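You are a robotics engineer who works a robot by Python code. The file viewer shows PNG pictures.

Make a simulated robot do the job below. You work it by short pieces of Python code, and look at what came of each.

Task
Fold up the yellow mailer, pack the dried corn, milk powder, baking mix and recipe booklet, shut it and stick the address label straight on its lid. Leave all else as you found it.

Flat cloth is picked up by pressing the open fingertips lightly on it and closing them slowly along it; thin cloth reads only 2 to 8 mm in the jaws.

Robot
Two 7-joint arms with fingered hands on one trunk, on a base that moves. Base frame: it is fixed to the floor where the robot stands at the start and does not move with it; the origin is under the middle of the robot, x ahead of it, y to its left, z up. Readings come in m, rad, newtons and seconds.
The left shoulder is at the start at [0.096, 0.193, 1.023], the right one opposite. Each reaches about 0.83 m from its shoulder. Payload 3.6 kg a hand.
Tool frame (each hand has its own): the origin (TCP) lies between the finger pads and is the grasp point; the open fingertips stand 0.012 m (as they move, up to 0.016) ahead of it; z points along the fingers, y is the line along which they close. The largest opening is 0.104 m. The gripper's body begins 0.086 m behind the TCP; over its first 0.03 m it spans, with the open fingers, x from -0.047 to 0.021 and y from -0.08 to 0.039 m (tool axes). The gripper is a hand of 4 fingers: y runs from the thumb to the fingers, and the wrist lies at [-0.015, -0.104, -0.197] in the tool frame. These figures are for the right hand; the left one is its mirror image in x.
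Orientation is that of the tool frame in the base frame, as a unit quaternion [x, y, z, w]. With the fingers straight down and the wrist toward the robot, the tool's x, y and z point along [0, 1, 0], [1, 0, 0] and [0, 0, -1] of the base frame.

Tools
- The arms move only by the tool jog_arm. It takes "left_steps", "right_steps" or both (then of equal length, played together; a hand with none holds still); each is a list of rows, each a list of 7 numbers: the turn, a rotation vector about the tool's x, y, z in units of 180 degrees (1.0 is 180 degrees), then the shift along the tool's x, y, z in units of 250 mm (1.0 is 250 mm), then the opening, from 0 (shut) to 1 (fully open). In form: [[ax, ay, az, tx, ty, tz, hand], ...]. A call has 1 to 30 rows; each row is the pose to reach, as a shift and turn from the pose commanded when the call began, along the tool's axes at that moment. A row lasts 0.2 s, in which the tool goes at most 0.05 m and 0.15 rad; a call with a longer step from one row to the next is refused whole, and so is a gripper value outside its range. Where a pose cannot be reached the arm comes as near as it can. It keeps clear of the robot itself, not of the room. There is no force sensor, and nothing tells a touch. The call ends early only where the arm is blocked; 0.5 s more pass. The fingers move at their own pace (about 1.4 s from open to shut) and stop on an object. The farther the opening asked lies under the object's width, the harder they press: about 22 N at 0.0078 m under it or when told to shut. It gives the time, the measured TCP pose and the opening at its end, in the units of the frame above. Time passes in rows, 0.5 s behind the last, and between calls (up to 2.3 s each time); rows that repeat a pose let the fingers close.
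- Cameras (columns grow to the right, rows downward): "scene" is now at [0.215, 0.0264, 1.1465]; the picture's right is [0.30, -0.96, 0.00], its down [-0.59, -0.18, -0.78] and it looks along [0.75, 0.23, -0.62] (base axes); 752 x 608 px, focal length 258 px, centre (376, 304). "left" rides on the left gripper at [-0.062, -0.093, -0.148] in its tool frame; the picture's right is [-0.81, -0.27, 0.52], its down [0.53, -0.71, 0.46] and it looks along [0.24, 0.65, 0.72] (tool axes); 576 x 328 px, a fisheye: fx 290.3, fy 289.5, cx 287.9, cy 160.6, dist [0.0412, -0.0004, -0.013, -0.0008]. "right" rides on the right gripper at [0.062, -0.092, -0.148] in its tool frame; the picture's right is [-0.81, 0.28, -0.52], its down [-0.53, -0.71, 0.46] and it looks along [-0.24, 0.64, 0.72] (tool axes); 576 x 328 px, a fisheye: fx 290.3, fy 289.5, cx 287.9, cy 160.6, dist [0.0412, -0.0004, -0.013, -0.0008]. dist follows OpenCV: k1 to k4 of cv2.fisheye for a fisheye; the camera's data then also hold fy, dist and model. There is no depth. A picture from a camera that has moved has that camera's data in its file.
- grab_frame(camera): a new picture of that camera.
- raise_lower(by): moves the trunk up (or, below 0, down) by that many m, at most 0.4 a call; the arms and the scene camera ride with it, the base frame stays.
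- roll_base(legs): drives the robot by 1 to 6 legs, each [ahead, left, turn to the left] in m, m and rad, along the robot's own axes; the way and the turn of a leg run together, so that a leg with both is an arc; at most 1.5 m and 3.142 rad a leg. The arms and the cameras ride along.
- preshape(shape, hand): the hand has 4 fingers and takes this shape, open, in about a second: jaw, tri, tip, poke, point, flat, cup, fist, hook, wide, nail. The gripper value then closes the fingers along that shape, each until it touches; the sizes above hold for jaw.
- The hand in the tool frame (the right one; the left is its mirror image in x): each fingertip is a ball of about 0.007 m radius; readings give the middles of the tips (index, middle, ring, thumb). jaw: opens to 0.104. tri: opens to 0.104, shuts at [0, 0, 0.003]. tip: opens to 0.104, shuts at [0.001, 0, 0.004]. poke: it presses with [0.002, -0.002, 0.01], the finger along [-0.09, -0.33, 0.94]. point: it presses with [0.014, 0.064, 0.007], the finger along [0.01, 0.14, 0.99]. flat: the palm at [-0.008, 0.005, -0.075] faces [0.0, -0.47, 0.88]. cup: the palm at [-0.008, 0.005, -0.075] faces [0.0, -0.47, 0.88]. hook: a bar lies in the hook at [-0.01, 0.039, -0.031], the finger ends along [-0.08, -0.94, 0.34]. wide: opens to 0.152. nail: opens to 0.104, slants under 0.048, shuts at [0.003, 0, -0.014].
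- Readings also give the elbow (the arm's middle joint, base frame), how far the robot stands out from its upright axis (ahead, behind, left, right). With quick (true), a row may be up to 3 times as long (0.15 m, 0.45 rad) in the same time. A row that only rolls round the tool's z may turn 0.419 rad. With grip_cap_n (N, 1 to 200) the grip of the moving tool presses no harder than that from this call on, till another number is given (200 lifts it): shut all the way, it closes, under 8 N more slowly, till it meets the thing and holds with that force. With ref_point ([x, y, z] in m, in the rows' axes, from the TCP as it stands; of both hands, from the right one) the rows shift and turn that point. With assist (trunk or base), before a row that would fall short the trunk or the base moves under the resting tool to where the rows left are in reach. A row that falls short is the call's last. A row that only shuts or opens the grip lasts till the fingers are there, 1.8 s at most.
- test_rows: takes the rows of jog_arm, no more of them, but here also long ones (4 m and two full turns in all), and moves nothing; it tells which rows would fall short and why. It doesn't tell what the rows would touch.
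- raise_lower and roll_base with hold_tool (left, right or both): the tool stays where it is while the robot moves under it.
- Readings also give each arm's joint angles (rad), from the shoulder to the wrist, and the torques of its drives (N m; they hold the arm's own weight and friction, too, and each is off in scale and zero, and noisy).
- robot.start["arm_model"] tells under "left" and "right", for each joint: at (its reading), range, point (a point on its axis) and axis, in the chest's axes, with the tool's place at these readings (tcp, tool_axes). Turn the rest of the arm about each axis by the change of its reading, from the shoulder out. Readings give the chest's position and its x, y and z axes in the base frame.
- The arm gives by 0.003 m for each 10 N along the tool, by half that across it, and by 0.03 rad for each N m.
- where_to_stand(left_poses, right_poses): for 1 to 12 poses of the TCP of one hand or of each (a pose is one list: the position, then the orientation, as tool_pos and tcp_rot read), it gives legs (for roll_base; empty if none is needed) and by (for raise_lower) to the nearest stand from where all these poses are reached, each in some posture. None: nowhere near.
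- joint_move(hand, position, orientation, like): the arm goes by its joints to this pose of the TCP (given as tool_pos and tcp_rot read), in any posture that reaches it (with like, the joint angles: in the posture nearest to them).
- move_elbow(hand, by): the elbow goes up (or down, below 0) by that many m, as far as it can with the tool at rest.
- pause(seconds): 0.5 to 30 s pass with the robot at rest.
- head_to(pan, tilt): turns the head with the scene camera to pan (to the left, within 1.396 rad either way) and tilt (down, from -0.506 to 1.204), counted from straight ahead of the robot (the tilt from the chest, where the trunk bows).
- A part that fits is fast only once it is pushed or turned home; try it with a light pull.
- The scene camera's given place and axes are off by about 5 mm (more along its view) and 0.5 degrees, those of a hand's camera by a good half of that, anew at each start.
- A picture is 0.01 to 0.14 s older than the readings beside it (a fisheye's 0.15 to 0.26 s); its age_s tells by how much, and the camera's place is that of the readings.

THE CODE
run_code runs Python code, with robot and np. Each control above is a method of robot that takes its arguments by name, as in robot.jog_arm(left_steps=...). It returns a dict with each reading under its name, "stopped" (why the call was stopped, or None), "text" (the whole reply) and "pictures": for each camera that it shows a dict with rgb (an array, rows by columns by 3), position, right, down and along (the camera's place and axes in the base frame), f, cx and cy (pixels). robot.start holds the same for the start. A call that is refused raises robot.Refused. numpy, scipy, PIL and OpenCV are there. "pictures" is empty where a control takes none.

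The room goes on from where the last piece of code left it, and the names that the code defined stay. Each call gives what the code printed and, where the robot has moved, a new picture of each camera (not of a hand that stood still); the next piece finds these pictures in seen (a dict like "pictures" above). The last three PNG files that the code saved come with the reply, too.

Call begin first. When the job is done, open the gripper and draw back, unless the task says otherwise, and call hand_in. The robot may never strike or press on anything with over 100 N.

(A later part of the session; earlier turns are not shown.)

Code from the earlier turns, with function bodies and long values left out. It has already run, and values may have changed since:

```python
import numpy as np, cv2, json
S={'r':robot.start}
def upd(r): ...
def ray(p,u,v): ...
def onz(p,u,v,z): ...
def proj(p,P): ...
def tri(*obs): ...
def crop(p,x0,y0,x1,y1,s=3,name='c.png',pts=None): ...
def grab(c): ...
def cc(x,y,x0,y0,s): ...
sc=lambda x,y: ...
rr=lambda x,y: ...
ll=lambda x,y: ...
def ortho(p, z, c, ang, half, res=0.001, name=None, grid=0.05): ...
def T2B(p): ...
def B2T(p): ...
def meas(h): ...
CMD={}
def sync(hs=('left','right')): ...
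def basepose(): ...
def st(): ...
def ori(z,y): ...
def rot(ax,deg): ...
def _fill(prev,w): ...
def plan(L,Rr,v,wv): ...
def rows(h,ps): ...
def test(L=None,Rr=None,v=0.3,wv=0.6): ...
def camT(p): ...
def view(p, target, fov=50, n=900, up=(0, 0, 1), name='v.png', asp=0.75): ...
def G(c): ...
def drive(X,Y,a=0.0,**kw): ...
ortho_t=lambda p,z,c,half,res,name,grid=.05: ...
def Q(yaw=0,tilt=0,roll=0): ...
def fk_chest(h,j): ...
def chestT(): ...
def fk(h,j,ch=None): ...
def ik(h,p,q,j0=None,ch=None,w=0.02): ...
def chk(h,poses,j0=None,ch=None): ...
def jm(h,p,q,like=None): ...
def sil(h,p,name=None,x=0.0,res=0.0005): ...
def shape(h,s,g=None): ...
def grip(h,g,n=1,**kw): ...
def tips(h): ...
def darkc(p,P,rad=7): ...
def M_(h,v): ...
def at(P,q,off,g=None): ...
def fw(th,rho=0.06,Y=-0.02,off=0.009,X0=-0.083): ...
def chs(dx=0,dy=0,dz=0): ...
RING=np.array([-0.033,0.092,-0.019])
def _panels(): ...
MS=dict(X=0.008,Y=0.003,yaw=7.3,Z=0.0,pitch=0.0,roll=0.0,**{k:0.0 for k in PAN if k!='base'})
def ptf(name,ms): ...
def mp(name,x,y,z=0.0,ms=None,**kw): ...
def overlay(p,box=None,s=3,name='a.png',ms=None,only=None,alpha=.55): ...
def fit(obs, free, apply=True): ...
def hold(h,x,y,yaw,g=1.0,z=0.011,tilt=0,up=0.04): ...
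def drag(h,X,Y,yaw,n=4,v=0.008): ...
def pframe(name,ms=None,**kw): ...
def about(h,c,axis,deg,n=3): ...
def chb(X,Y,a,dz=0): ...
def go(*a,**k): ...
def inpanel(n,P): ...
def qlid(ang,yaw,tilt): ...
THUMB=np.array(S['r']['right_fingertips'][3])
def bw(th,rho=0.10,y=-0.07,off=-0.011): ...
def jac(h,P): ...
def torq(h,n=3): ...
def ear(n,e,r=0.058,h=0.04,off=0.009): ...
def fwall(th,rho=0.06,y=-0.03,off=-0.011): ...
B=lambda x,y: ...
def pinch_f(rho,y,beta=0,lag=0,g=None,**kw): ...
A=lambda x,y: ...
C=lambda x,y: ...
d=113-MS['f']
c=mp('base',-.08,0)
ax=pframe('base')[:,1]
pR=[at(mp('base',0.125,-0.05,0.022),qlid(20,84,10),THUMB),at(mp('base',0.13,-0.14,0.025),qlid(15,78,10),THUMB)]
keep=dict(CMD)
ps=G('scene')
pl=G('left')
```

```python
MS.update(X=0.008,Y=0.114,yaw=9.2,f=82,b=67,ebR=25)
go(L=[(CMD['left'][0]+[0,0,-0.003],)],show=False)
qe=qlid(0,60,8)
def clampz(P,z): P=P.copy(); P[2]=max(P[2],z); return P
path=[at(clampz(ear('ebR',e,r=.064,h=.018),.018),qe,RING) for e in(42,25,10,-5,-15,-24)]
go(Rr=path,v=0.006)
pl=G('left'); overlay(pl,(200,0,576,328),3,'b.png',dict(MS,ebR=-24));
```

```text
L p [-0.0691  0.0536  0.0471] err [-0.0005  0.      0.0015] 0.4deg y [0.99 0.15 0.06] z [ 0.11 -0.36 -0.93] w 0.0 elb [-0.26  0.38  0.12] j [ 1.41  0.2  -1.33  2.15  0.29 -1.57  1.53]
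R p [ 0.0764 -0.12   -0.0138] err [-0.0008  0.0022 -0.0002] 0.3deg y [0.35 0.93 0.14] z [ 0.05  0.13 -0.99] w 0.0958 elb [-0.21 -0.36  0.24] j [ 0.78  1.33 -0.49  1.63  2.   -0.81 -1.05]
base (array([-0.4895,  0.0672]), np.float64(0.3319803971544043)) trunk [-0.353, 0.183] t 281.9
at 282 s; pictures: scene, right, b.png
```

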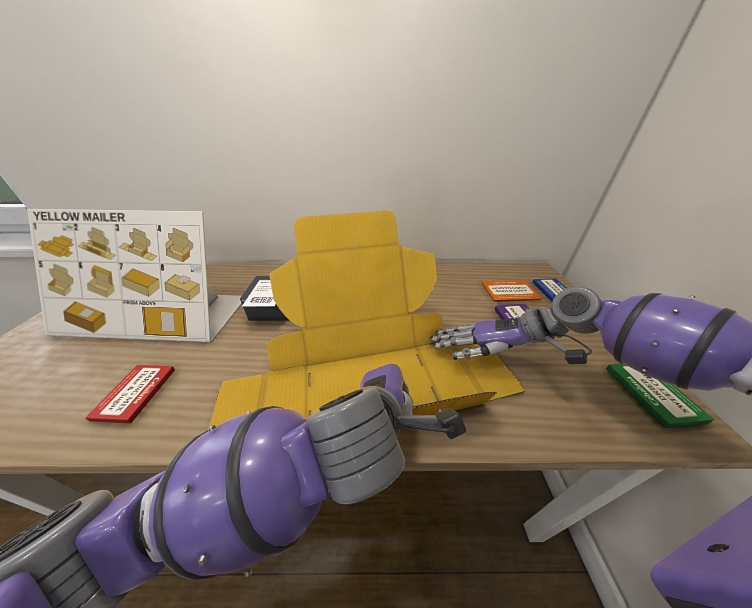

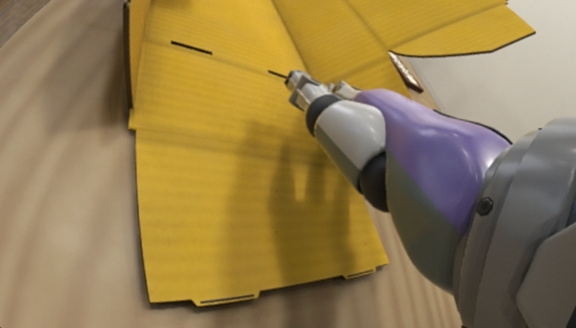

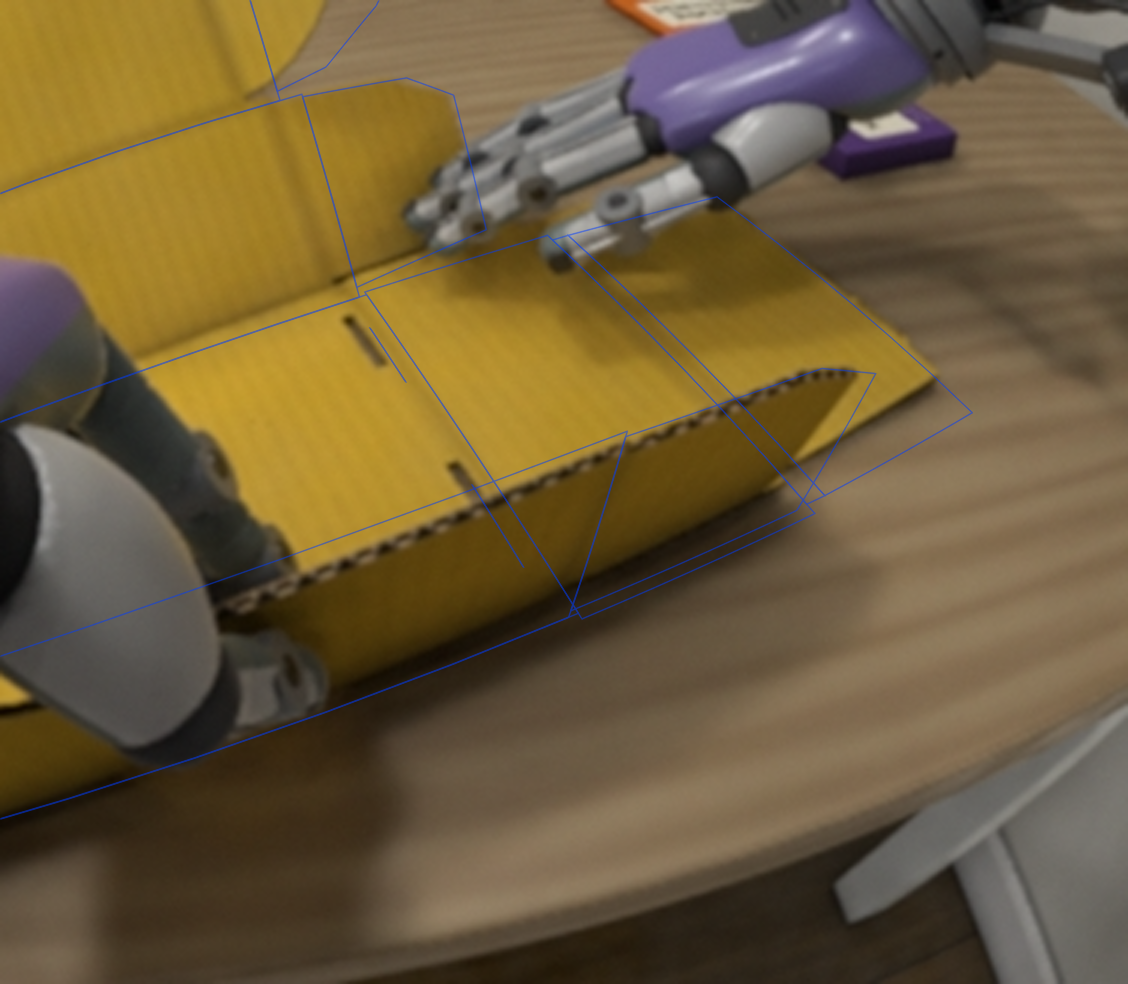

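```python
C=lambda x,y:(pl,*cc(x,y,200,0,3)); pr=G('right'); ps=G('scene'); MS.update(ebR=-5)
fit([(*C(939,378),'iR',-.075,-.2905),(*C(366,341),'base',.043,-.1185),(*C(855,377),'efR',-.144,-.199),(*C(454,98),'ebR',.144,-.199),(*C(247,98),'lid',.162,-.1135),(pr,149,302,'iR',-.075,-.2905),(pr,388,263,'iR',.075,-.2905),(pr,191,47,'base',-.043,-.1185),(pr,536,36,'dR',.289,-.187),(pr,388,52,'lid',.162,-.1135),(ps,222,381,'iL',.075,.2905),(ps,524,391,'iR',-.075,-.2905),(ps,310,380,'base',.043,.1185),(ps,298,218,'t',.39,.107),(ps,393,212,'t',.39,-.107)],['X','Y','yaw','f','ebR','b','lid','dR','Z','roll'])
print(inpanel('b',tips('right')), S['r']['right_joint torques'])
```

```text
{'X': 0.0141, 'Y': 0.1155, 'yaw': 11.224, 'f': 73.75, 'ebR': -7.1011, 'b': 54.883, 'lid': 2.9225, 'dR': 18.4248, 'Z': -0.0022, 'roll': -0.3791} res [ 1.3  1.   1.7  0.3  4.  -2.9 -1.1 -1.7  1.4  1.5  1.2 -1.7 -2.8 -0.2  0.6  0.8  0.5  0.  -0.2  0.1  2.2 -1.2 -2.9  1.4 -1.2 -1.6 -3.4  2.1  0.7
  0.9]
[[ 0.0839 -0.1589  0.0351]
 [ 0.0943 -0.162   0.0121]
 [ 0.1048 -0.1809  0.0028]
 [ 0.0701 -0.1806  0.0832]] [7.89, 12.1, 6.68, -2.45, 0.38, 0.91, 0.17]
at 282 s; pictures: none, as the robot has not moved
```

```python
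p,q,g=CMD['right']
go(Rr=[(p+[-0.025,-0.01,0.012],),(p+[-0.02,-0.06,0.025],)],v=0.012,show=False)
MS.update(Z=0,roll=0,f=80,ebR=13,b=58,X=0.011,yaw=10)
pl=G('left'); overlay(pl,(200,0,576,328),2,'a.png')
qs=qlid(20,84,12)
pR=[at(mp('base',0.195,-0.225,0.045),qlid(10,76,10),RING),at(mp('base',0.15,-0.16,0.04),qlid(20,80,12),THUMB),at(mp('base',0.155,-0.06,0.05),qs,THUMB)]
chk('right',pR); r=test(Rr=pR,v=.05)
```

```text
r [ 0.21  -0.156  0.004] e 0.0002 0.1 j [ 1.59  0.87 -0.81  0.51  2.   -1.41 -1.84] marg 0.47 elb [-0.09 -0.24  0.23] wr [ 0.18 -0.3   0.17]
r [ 0.244 -0.058 -0.001] e 0.0000 0.0 j [ 1.57  0.73 -0.79  0.58  2.   -1.24 -1.92] marg 0.54 elb [-0.08 -0.2   0.21] wr [ 0.2  -0.21  0.16]
r [0.235 0.044 0.01 ] e 0.0000 0.0 j [ 1.58  0.66 -0.86  0.8   1.91 -1.11 -1.71] marg 0.77 elb [-0.08 -0.18  0.2 ] wr [ 0.2  -0.11  0.17]
every row is in reach
right fingertips at the last pose, as now bent (base frame): [[0.771, 0.232, 0.85], [0.778, 0.255, 0.856], [0.801, 0.263, 0.861], [0.781, 0.179, 0.852]]
at 284 s; pictures: scene, right, a.png
```

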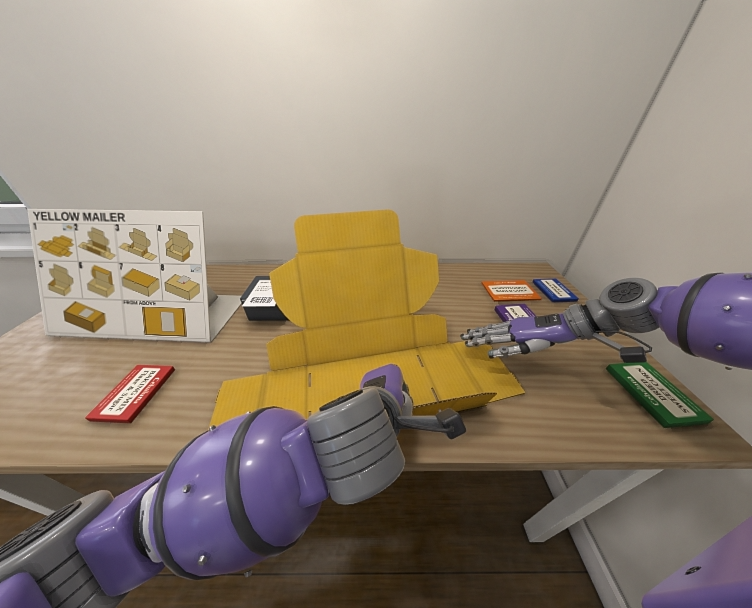

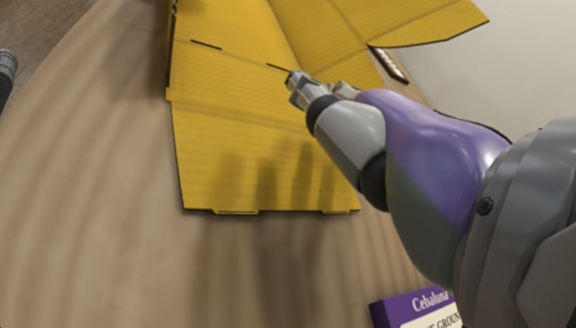

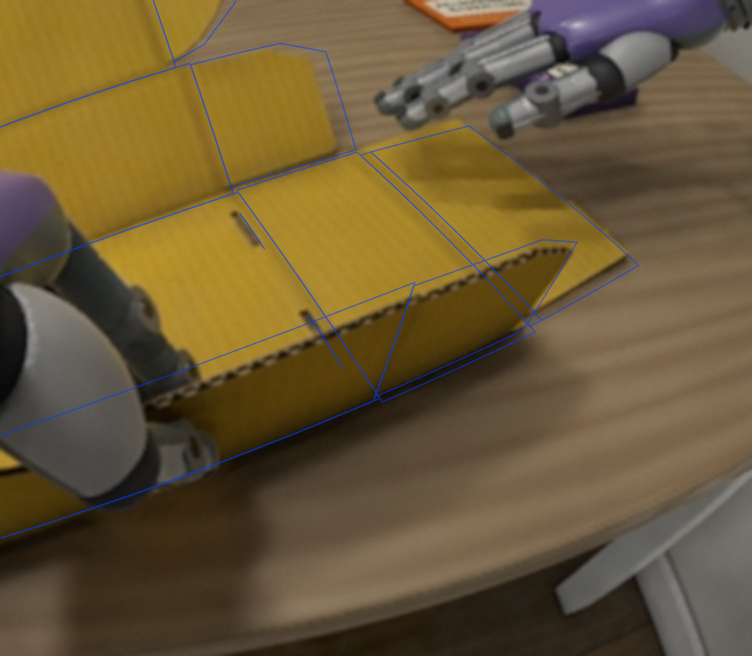

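```python
MS.update(X=0.014,yaw=11,ebR=6,f=76)
go(Rr=pR,v=0.02,show=False)
def bpath(L_,rho=.095,y=-0.055): return [at(bw(t,y=y,rho=rho),qlid(r_,y_,17),THUMB) for t,r_,y_ in L_]
go(Rr=bpath([(55,26,88),(70,32,92),(85,34,96),(100,34,98)]),v=0.008,wv=0.05)
pl=G('left'); ps=G('scene'); overlay(pl,(100,0,576,328),2,'a.png',dict(MS,b=100)); overlay(ps,(190,180,560,470),3,'b.png',dict(MS,b=100));
```

```text
L p [-0.0698  0.0536  0.0474] err [-0.0012  0.      0.0018] 0.3deg y [0.99 0.15 0.06] z [ 0.11 -0.36 -0.93] w 0.0 elb [-0.26  0.38  0.12] j [ 1.4   0.21 -1.33  2.15  0.29 -1.56  1.53]
R p [0.1772 0.0554 0.0718] err [ 0.0023 -0.0006 -0.0007] 0.6deg y [-0.44  0.88  0.17] z [ 0.44  0.38 -0.82] w 0.0958 elb [-0.11 -0.23  0.18] j [ 1.36  0.78 -0.57  1.31  1.78 -1.2  -1.74]
base (array([-0.4895,  0.0672]), np.float64(0.3319803971544043)) trunk [-0.353, 0.183] t 291.8
at 292 s; pictures: scene, right, a.png, b.png
```

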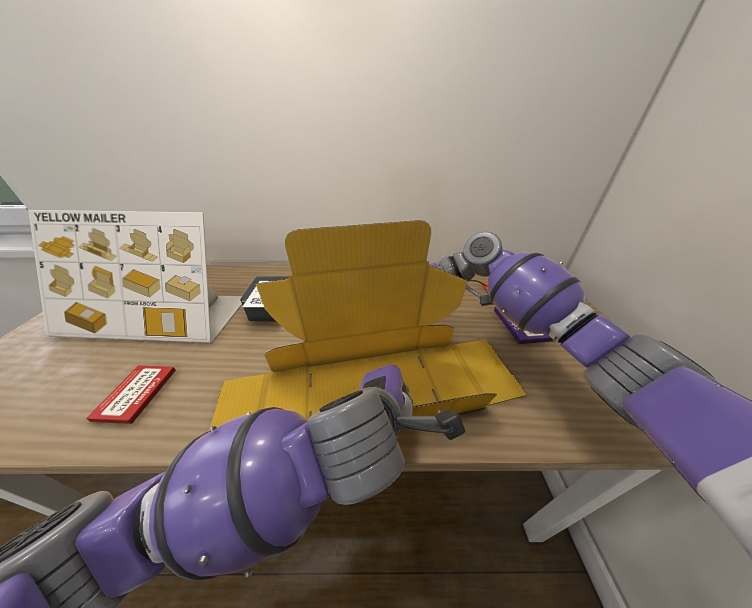

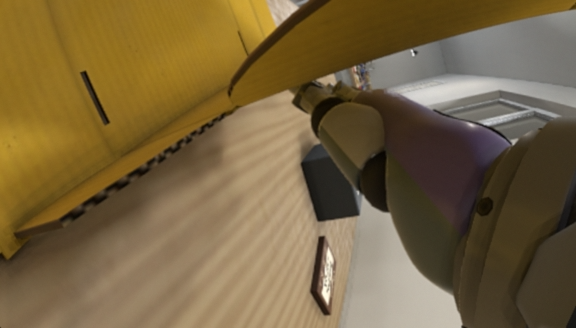

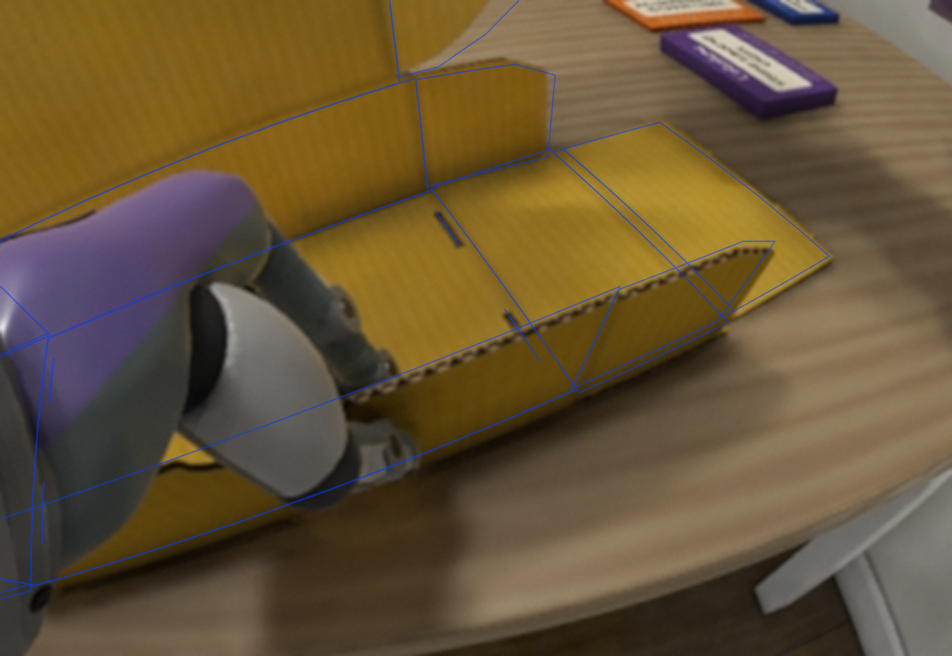

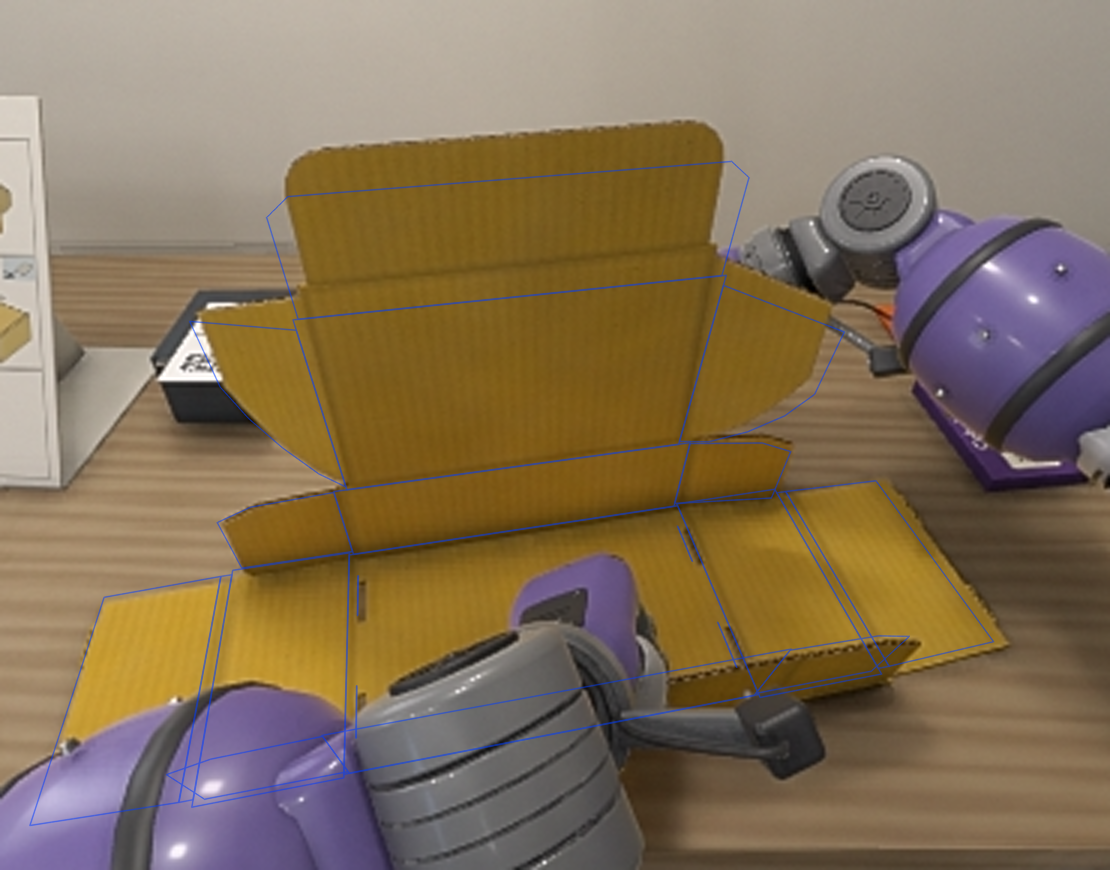

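```python
go(Rr=bpath([(108,32,99),(117,30,100)],rho=.088),v=0.005,wv=0.05)
pl=G('left'); ps=G('scene'); overlay(pl,(100,0,576,328),2,'a.png',dict(MS,b=114)); print(S['r']['right_joint torques'])
```

```text
L p [-0.0699  0.0537  0.0476] err [-0.0013  0.0001  0.002 ] 0.3deg y [0.99 0.15 0.06] z [ 0.11 -0.36 -0.93] w 0.0 elb [-0.26  0.38  0.12] j [ 1.4   0.21 -1.33  2.15  0.29 -1.56  1.53]
R p [0.1511 0.0523 0.0556] err [ 0.0015 -0.0004 -0.0004] 0.7deg y [-0.46  0.87  0.18] z [ 0.37  0.36 -0.86] w 0.0958 elb [-0.12 -0.23  0.17] j [ 1.32  0.8  -0.58  1.35  1.79 -1.24 -1.7 ]
base (array([-0.4895,  0.0672]), np.float64(0.3319803971544043)) trunk [-0.353, 0.183] t 293.9
[11.97, 6.94, 4.83, 1.25, 0.71, 0.19, -0.03]
at 294 s; pictures: scene, right, a.png
```

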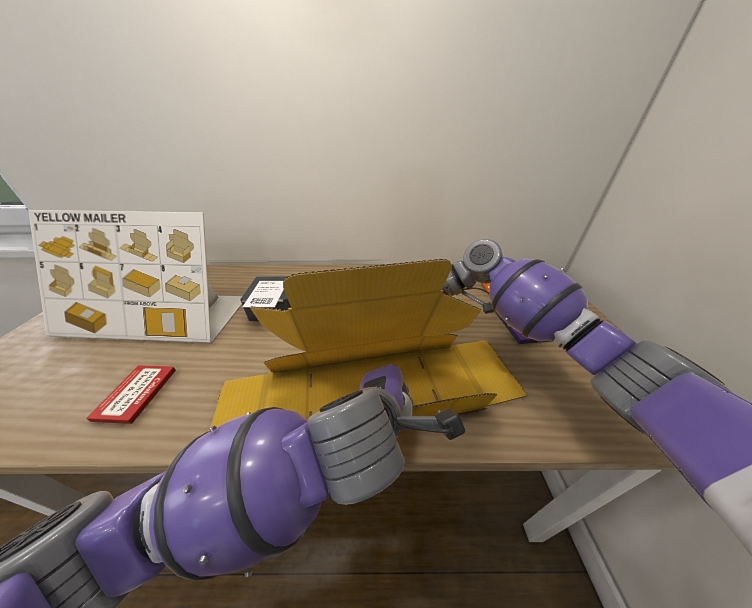

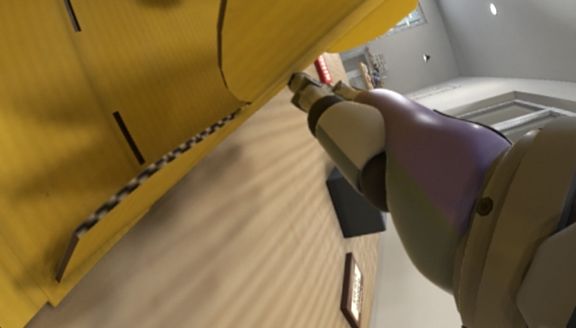

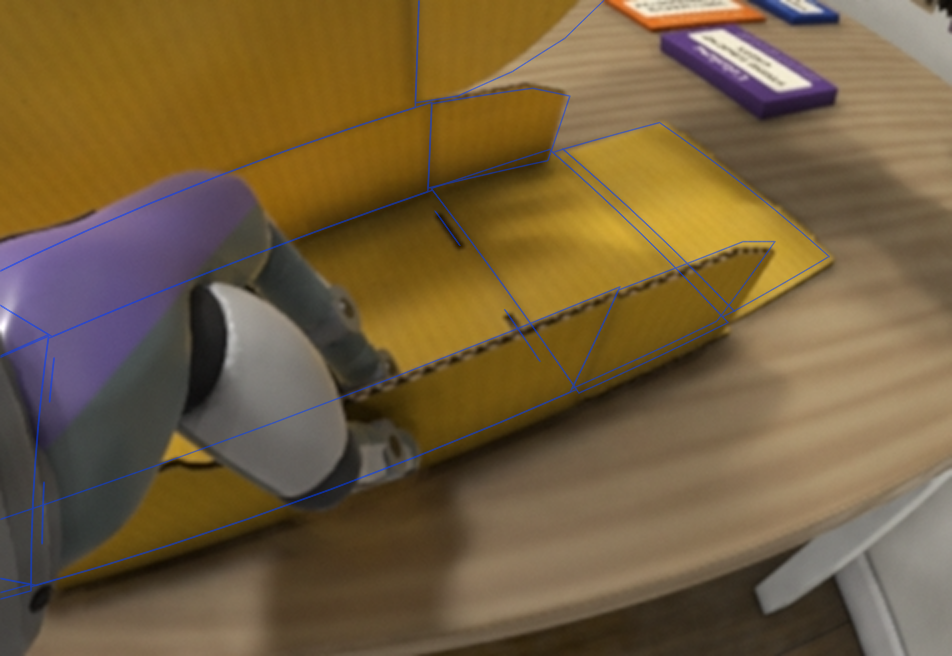

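```python
go(Rr=bpath([(95,30,98),(70,22,92)],rho=.08),v=0.008,wv=0.05,show=False)
MS.update(b=86)
INDEX=np.array(S['r']['right_fingertips'][0]); TIPSR=np.array(S['r']['right_fingertips'])
def earpush(n,e,q,T,r=0.06,h=0.025,ref=0,use=(0,1,2)):
    P=ear(n,e,r,h,-0.0025); nrm=pframe(n,**{n:e})[:,2]
    rel=q.apply(T-T[ref]); d=max(rel[i]@nrm for i in use)
    return (P-nrm*(d+0.0075)-q.apply(T[ref]),q)
qe=qlid(0,88,8)
w=earpush('ebR',-22,qe,TIPSR,r=.062)
go(Rr=[at(mp('base',0.14,-0.15,0.05),qlid(10,86,10),THUMB),(w[0]+rot('z',11).apply([0.025,-0.03,0.012]),qe),w],v=0.015)
pl=G('left'); ps=G('scene'); overlay(pl,(100,0,576,328),2,'a.png'); overlay(ps,(190,180,560,470),3,'b.png');
```

```text
NOTE {'right hand out of reach, approached as far as the arm can': 'row 7 (row 7: the arm is stretched; short by 0.01 m and 0.017 rad)'}
L p [-0.0698  0.0537  0.0477] err [-0.0012  0.0002  0.0021] 0.2deg y [0.99 0.15 0.06] z [ 0.11 -0.36 -0.93] w 0.0 elb [-0.26  0.38  0.12] j [ 1.4   0.21 -1.33  2.15  0.29 -1.57  1.53]
R p [ 0.2291 -0.0248  0.0076] err [0. 0. 0.] 0.0deg y [-0.17  0.96  0.21] z [ 0.18  0.24 -0.95] w 0.0958 elb [-0.05 -0.13  0.25] j [ 1.79  0.5  -0.64  0.16  1.66 -1.48 -2.01]
base (array([-0.4895,  0.0672]), np.float64(0.3319803971544043)) trunk [-0.353, 0.183] t 298.3
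Traceback (most recent call last):
  File "code77", line 11, in <module>
    go(Rr=[at(mp('base',0.14,-0.15,0.05),qlid(10,86,10),THUMB),(w[0]+rot('z',11).apply([0.025,-0.03,0.012]),qe),w],v=0.015)
    ~~^^^^^^^^^^^^^^^^^^^^^^^^^^^^^^^^^^^^^^^^^^^^^^^^^^^^^^^^^^^^^^^^^^^^^^^^^^^^^^^^^^^^^^^^^^^^^^^^^^^^^^^^^^^^^^^^^^^^^
  File "code39", line 4, in go
    if not _go(*a,**k): raise RuntimeError('move fell short')
                        ^^^^^^^^^^^^^^^^^^^^^^^^^^^^^^^^^^^^^
RuntimeError: move fell short
at 298 s; pictures: scene, right
```

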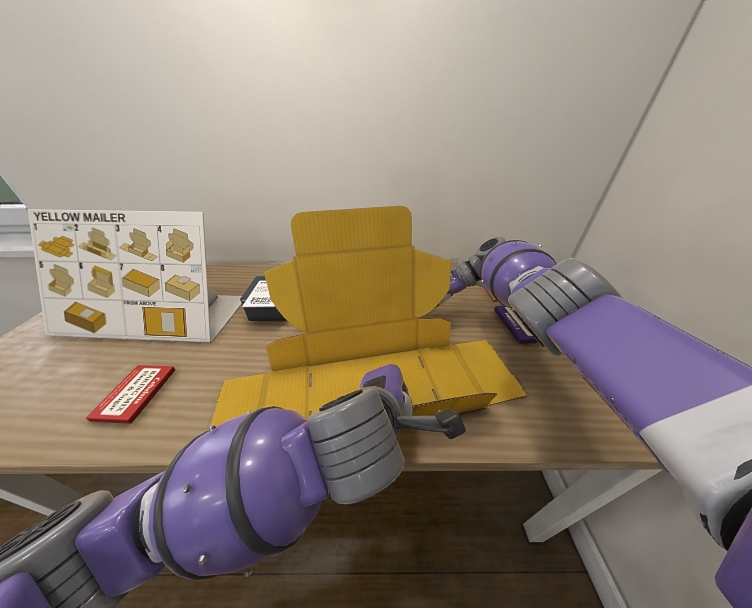

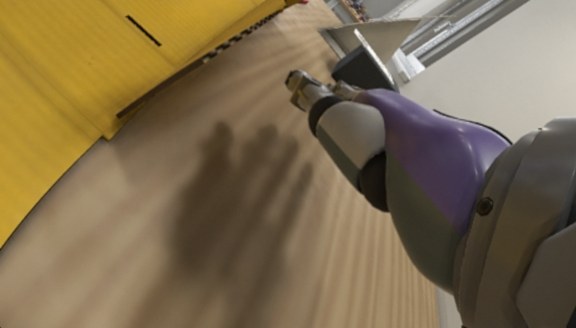

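```python
go(L=[(CMD['left'][0]+[0,0,0.004],)],show=False)
drag('left',-0.015,0.10,0.0,n=3); MS.update(f=84)
pl=G('left'); ps=G('scene'); pr=G('right'); overlay(pl,(100,0,576,328),2,'a.png'); overlay(ps,(190,180,560,470),3,'b.png'); st()
```

```text
L p [-0.107   0.0542  0.051 ] err [ 0.0009 -0.0007  0.0014] 0.1deg y [ 1.   -0.04  0.05] z [ 0.03 -0.37 -0.93] w 0.0 elb [-0.28  0.41  0.12] j [ 1.4   0.29 -1.33  2.27  0.39 -1.49  1.41]
R p [ 0.2294 -0.0243  0.0079] err [0.0003 0.0004 0.0003] 0.3deg y [-0.17  0.96  0.21] z [ 0.17  0.24 -0.96] w 0.0958 elb [-0.05 -0.12  0.25] j [ 1.79  0.5  -0.64  0.16  1.66 -1.48 -2.01]
base (array([-0.4895,  0.0672]), np.float64(0.3319803971544043)) trunk [-0.353, 0.183] t 301.0
at 301 s; pictures: scene, left, a.png, b.png
```

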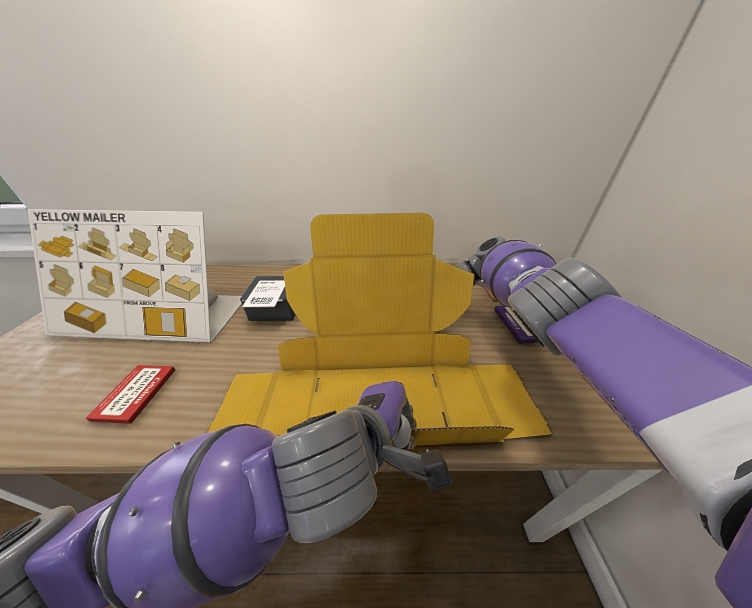

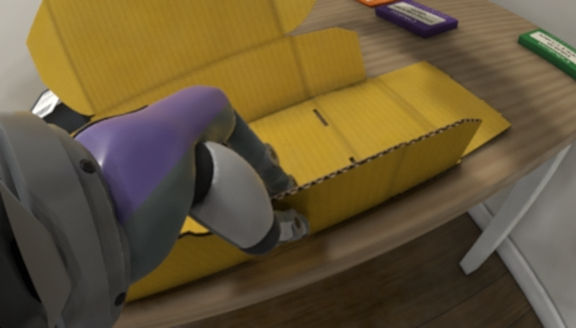

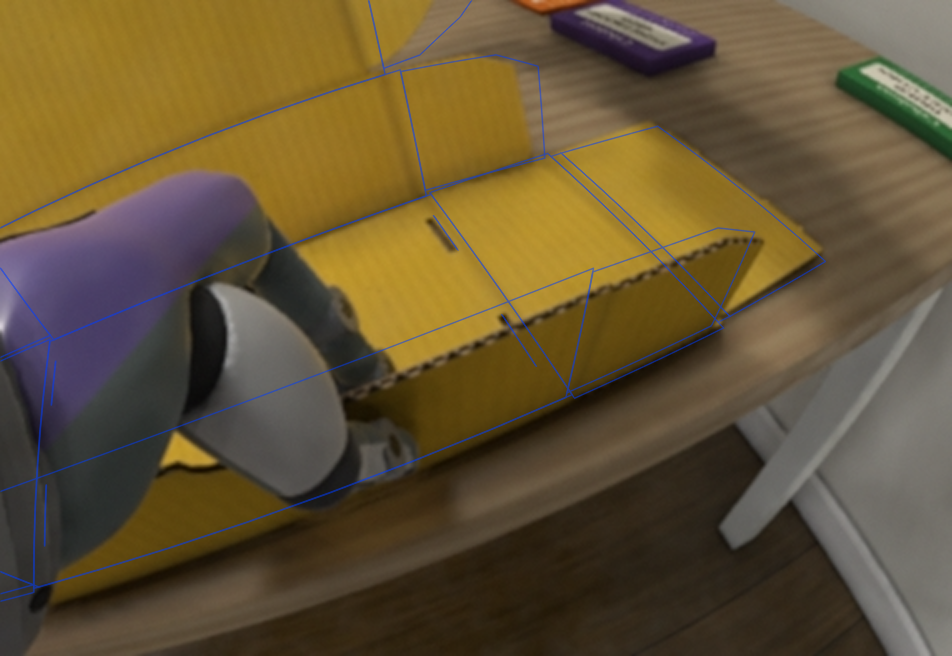

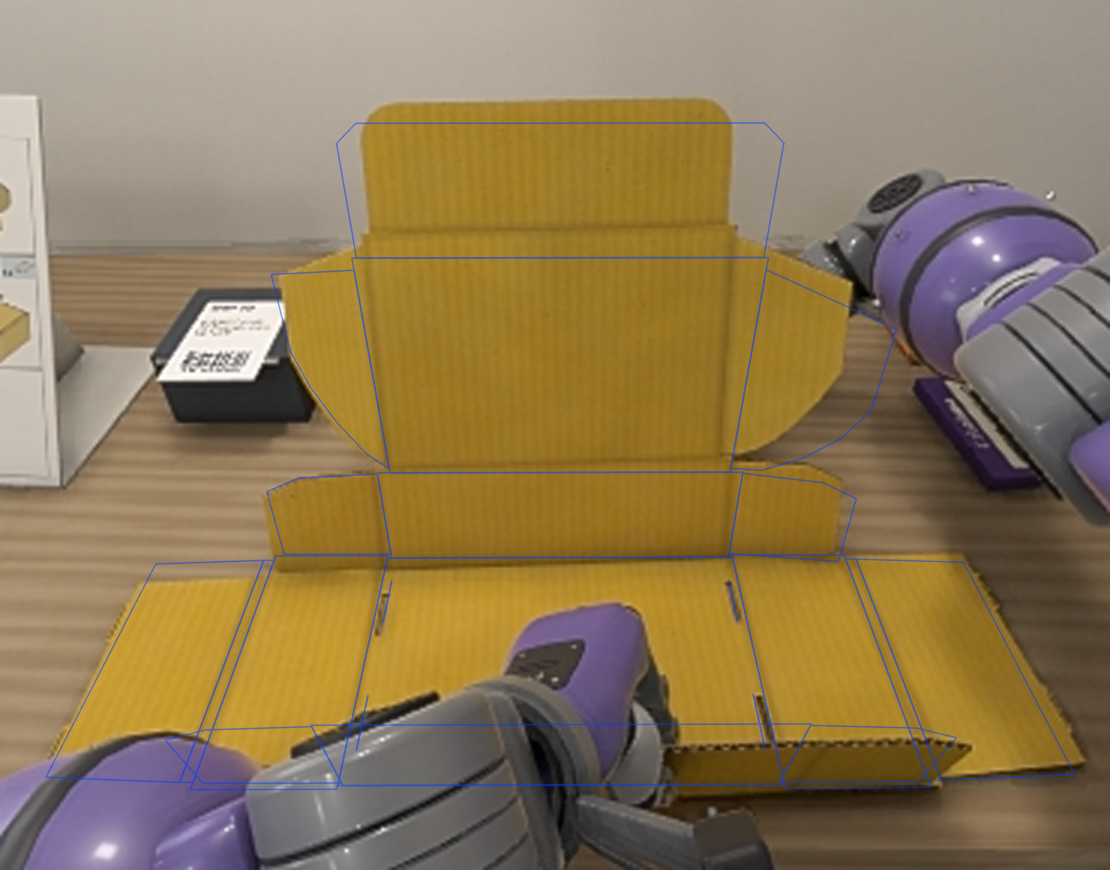

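```python
A=lambda x,y:(ps,*cc(x,y,190,180,3)); C=lambda x,y:(pl,*cc(x,y,100,0,2))
fit([(*A(139,582),'iL',.075,.2905),(*A(1083,765),'iR',-.075,-.2905),(*A(966,555),'iR',.075,-.2905),(*A(382,614),'base',.043,.1185),(*A(733,602),'base',.043,-.1185),(*A(970,745),'efR',-.144,-.199),(*A(279,276),'dL',.289,.187),(*A(851,282),'dR',.289,-.187),(*A(369,109),'t',.39,.107),(*A(723,105),'t',.39,-.107),(*A(732,455),'lid',.162,-.1135),
 (*C(823,256),'iR',-.075,-.2905),(*C(653,124),'iR',.075,-.2905),(*C(442,235),'base',.043,-.1185),(*C(762,241),'efR',-.144,-.199),(*C(514,66),'ebR',.144,-.199),(*C(532,158),'ebR',.084,-.199),(*C(367,70),'lid',.162,-.1135)],['X','Y','yaw','f','ebR','b','lid','dL','dR'])
```

```text
{'X': -0.0219, 'Y': 0.1003, 'yaw': 1.9041, 'f': 80.3195, 'ebR': 0.3166, 'b': 73.1428, 'lid': -4.5096, 'dL': -23.913, 'dR': 30.2235} res [ 0.9  0.2 -2.6  1.3 -2.9  1.3 -0.1 -0.  -0.8  0.4 -1.8  0.5 -0.1 -0.5 -0.5 -0.5 -0.1  0.6  0.9  0.5 -4.1  1.   0.3  0.3 -0.8  0.5  0.9  0.4  2.1
 -1.7  0.2 -3.2  1.  -2.2  1.4  0. ]
at 301 s; pictures: none, as the robot has not moved
```

```python
go(L=[(CMD['left'][0]+[0,0,-0.004],)],show=False)
go(Rr=[at(bw(58,y=-0.075,rho=.085),qlid(20,90,15),THUMB)],v=0.015,show=False)
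go(Rr=bpath([(72,28,92),(90,32,96),(105,32,99),(118,28,100),(131,22,100)],rho=.078),v=0.006,wv=0.05)
pl=G('left'); ps=G('scene'); overlay(pl,(100,0,576,328),2,'a.png',dict(MS,b=130)); print(S['r']['right_joint torques'])
```

```text
L p [-0.1079  0.0548  0.049 ] err [ 0.     -0.0002  0.0034] 0.3deg y [ 1.   -0.04  0.05] z [ 0.03 -0.37 -0.93] w 0.0 elb [-0.28  0.41  0.12] j [ 1.4   0.3  -1.35  2.27  0.38 -1.48  1.42]
R p [0.0845 0.0176 0.0291] err [0.     0.0014 0.0001] 0.5deg y [-0.29  0.93  0.21] z [ 0.3   0.3  -0.91] w 0.0958 elb [-0.17 -0.29  0.17] j [ 1.03  0.99 -0.47  1.68  1.79 -1.09 -1.43]
base (array([-0.4895,  0.0672]), np.float64(0.3319803971544043)) trunk [-0.353, 0.183] t 308.1
[8.94, 8.47, 4.53, 0.84, 0.5, -0.05, -0.05]
at 308 s; pictures: scene, right, left, a.png
```

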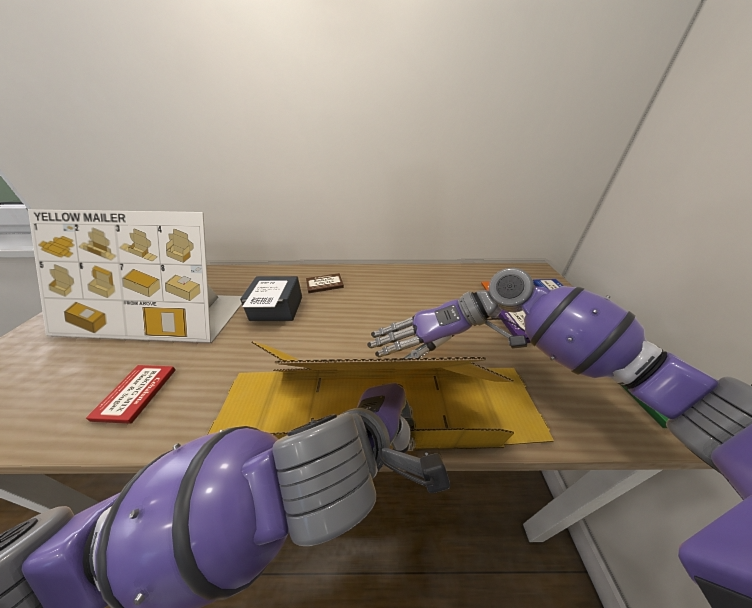

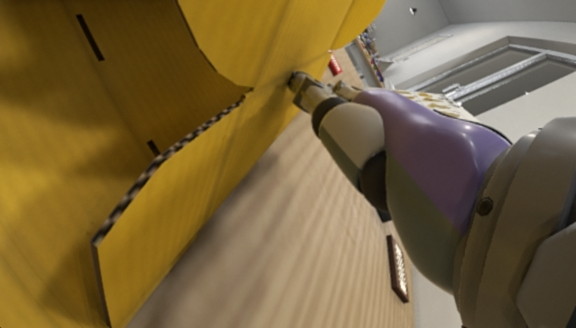

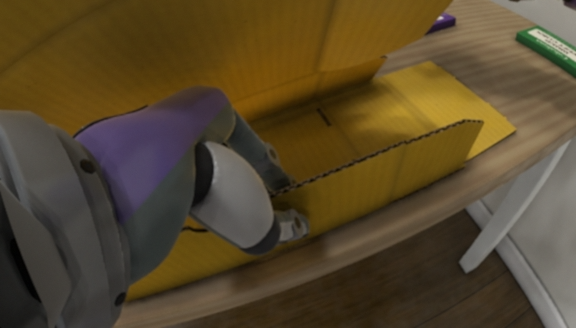

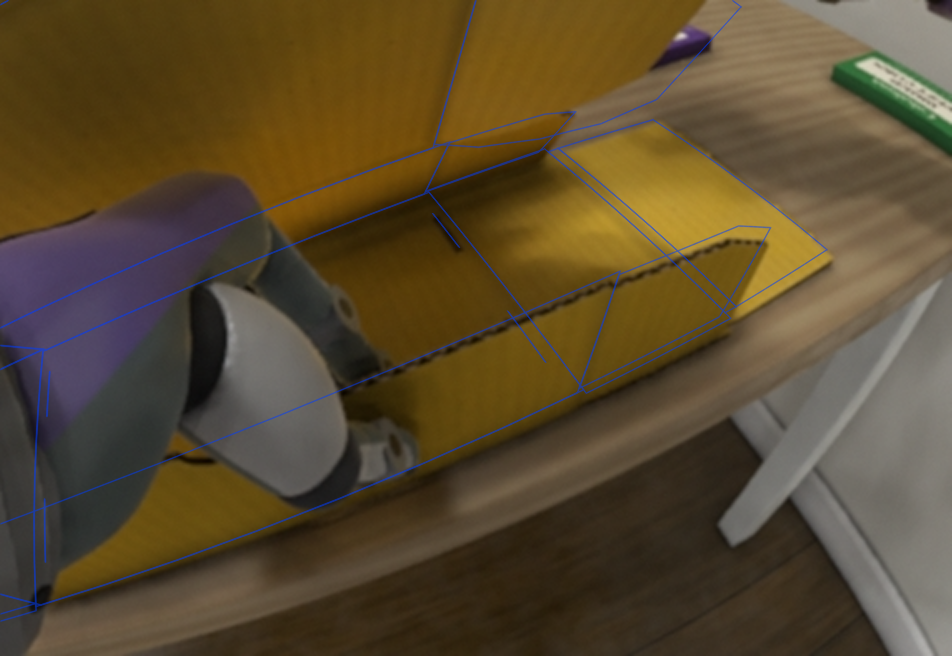

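```python
robot.pause(seconds=3)
go(Rr=bpath([(110,28,99),(90,28,96),(68,20,92)],rho=.078),v=0.008,wv=0.05,show=False); robot.pause(seconds=2)
MS.update(b=85,X=-0.024,yaw=1)
pl=G('left'); ps=G('scene'); overlay(pl,(0,0,576,328),2,'a.png'); overlay(ps,(190,180,560,470),3,'b.png');
```

```text
at 316 s; pictures: scene, right, a.png, b.png
```

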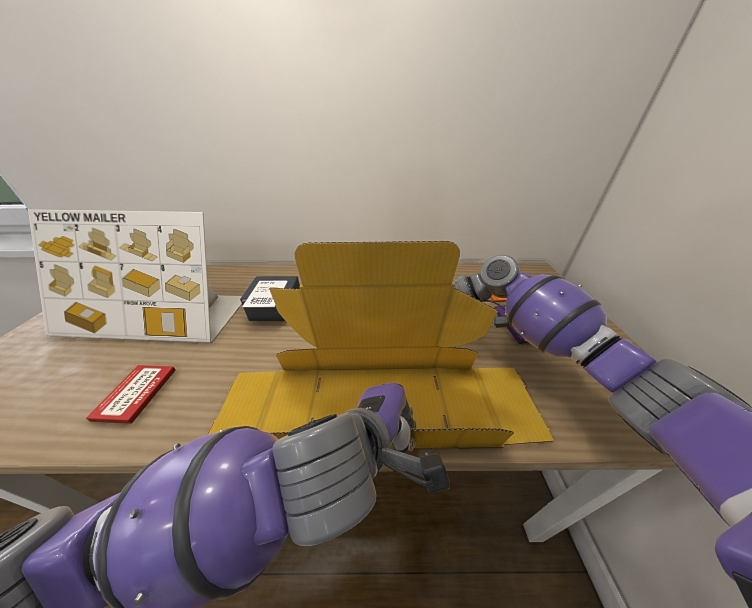

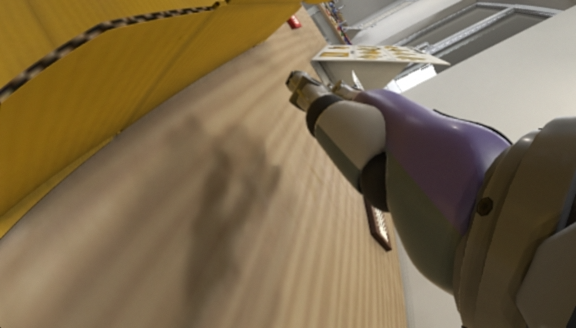

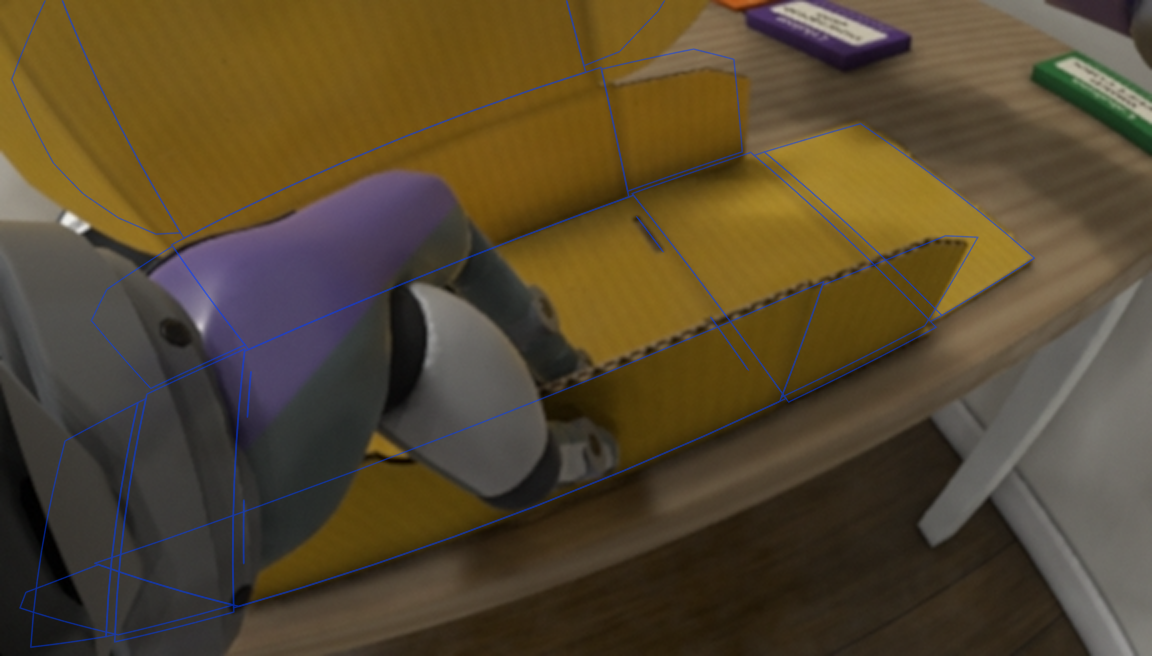

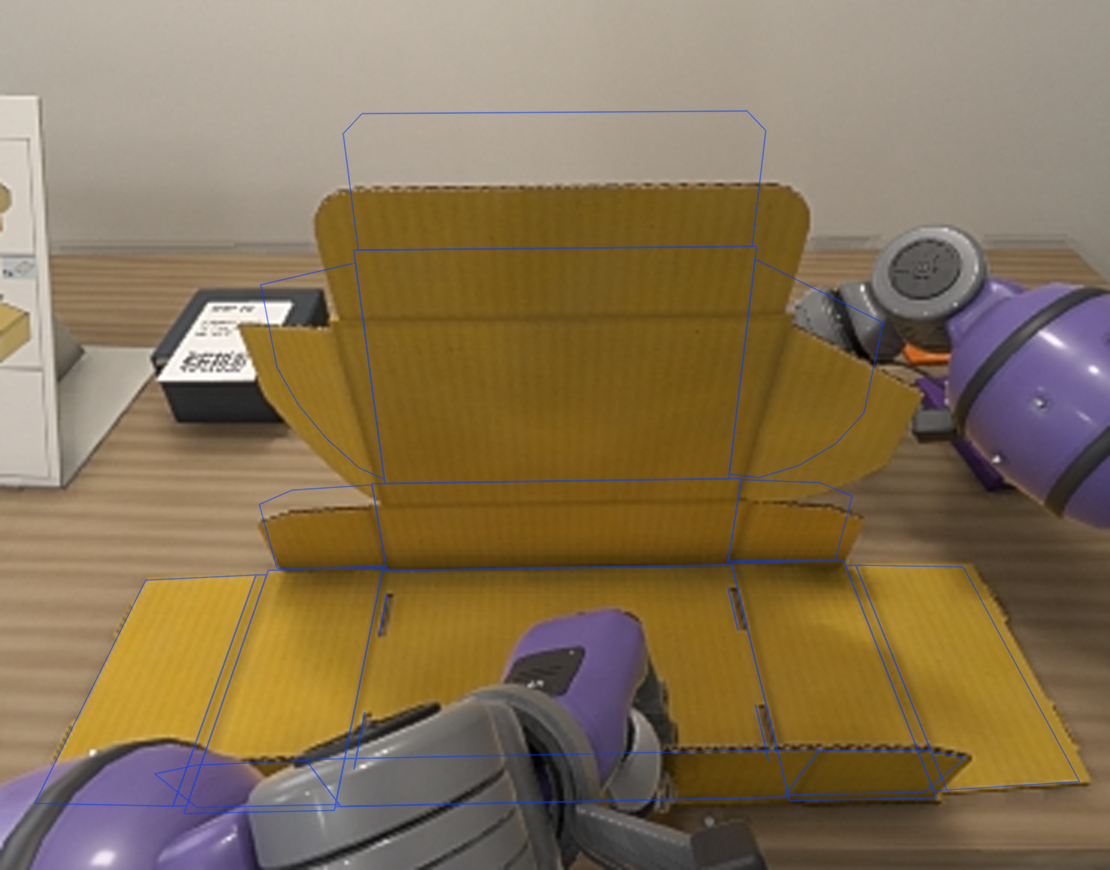

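```python
go(L=[(CMD['left'][0]+[0,0,0.003],)],show=False); grip('left',0.45); robot.pause(seconds=1)
pl=G('left'); ps=G('scene'); MS.update(b=100); overlay(pl,(100,0,576,328),2,'a.png'); overlay(ps,(350,300,580,470),4,'b.png');
```

```text
at 320 s; pictures: scene, left, a.png, b.png
```

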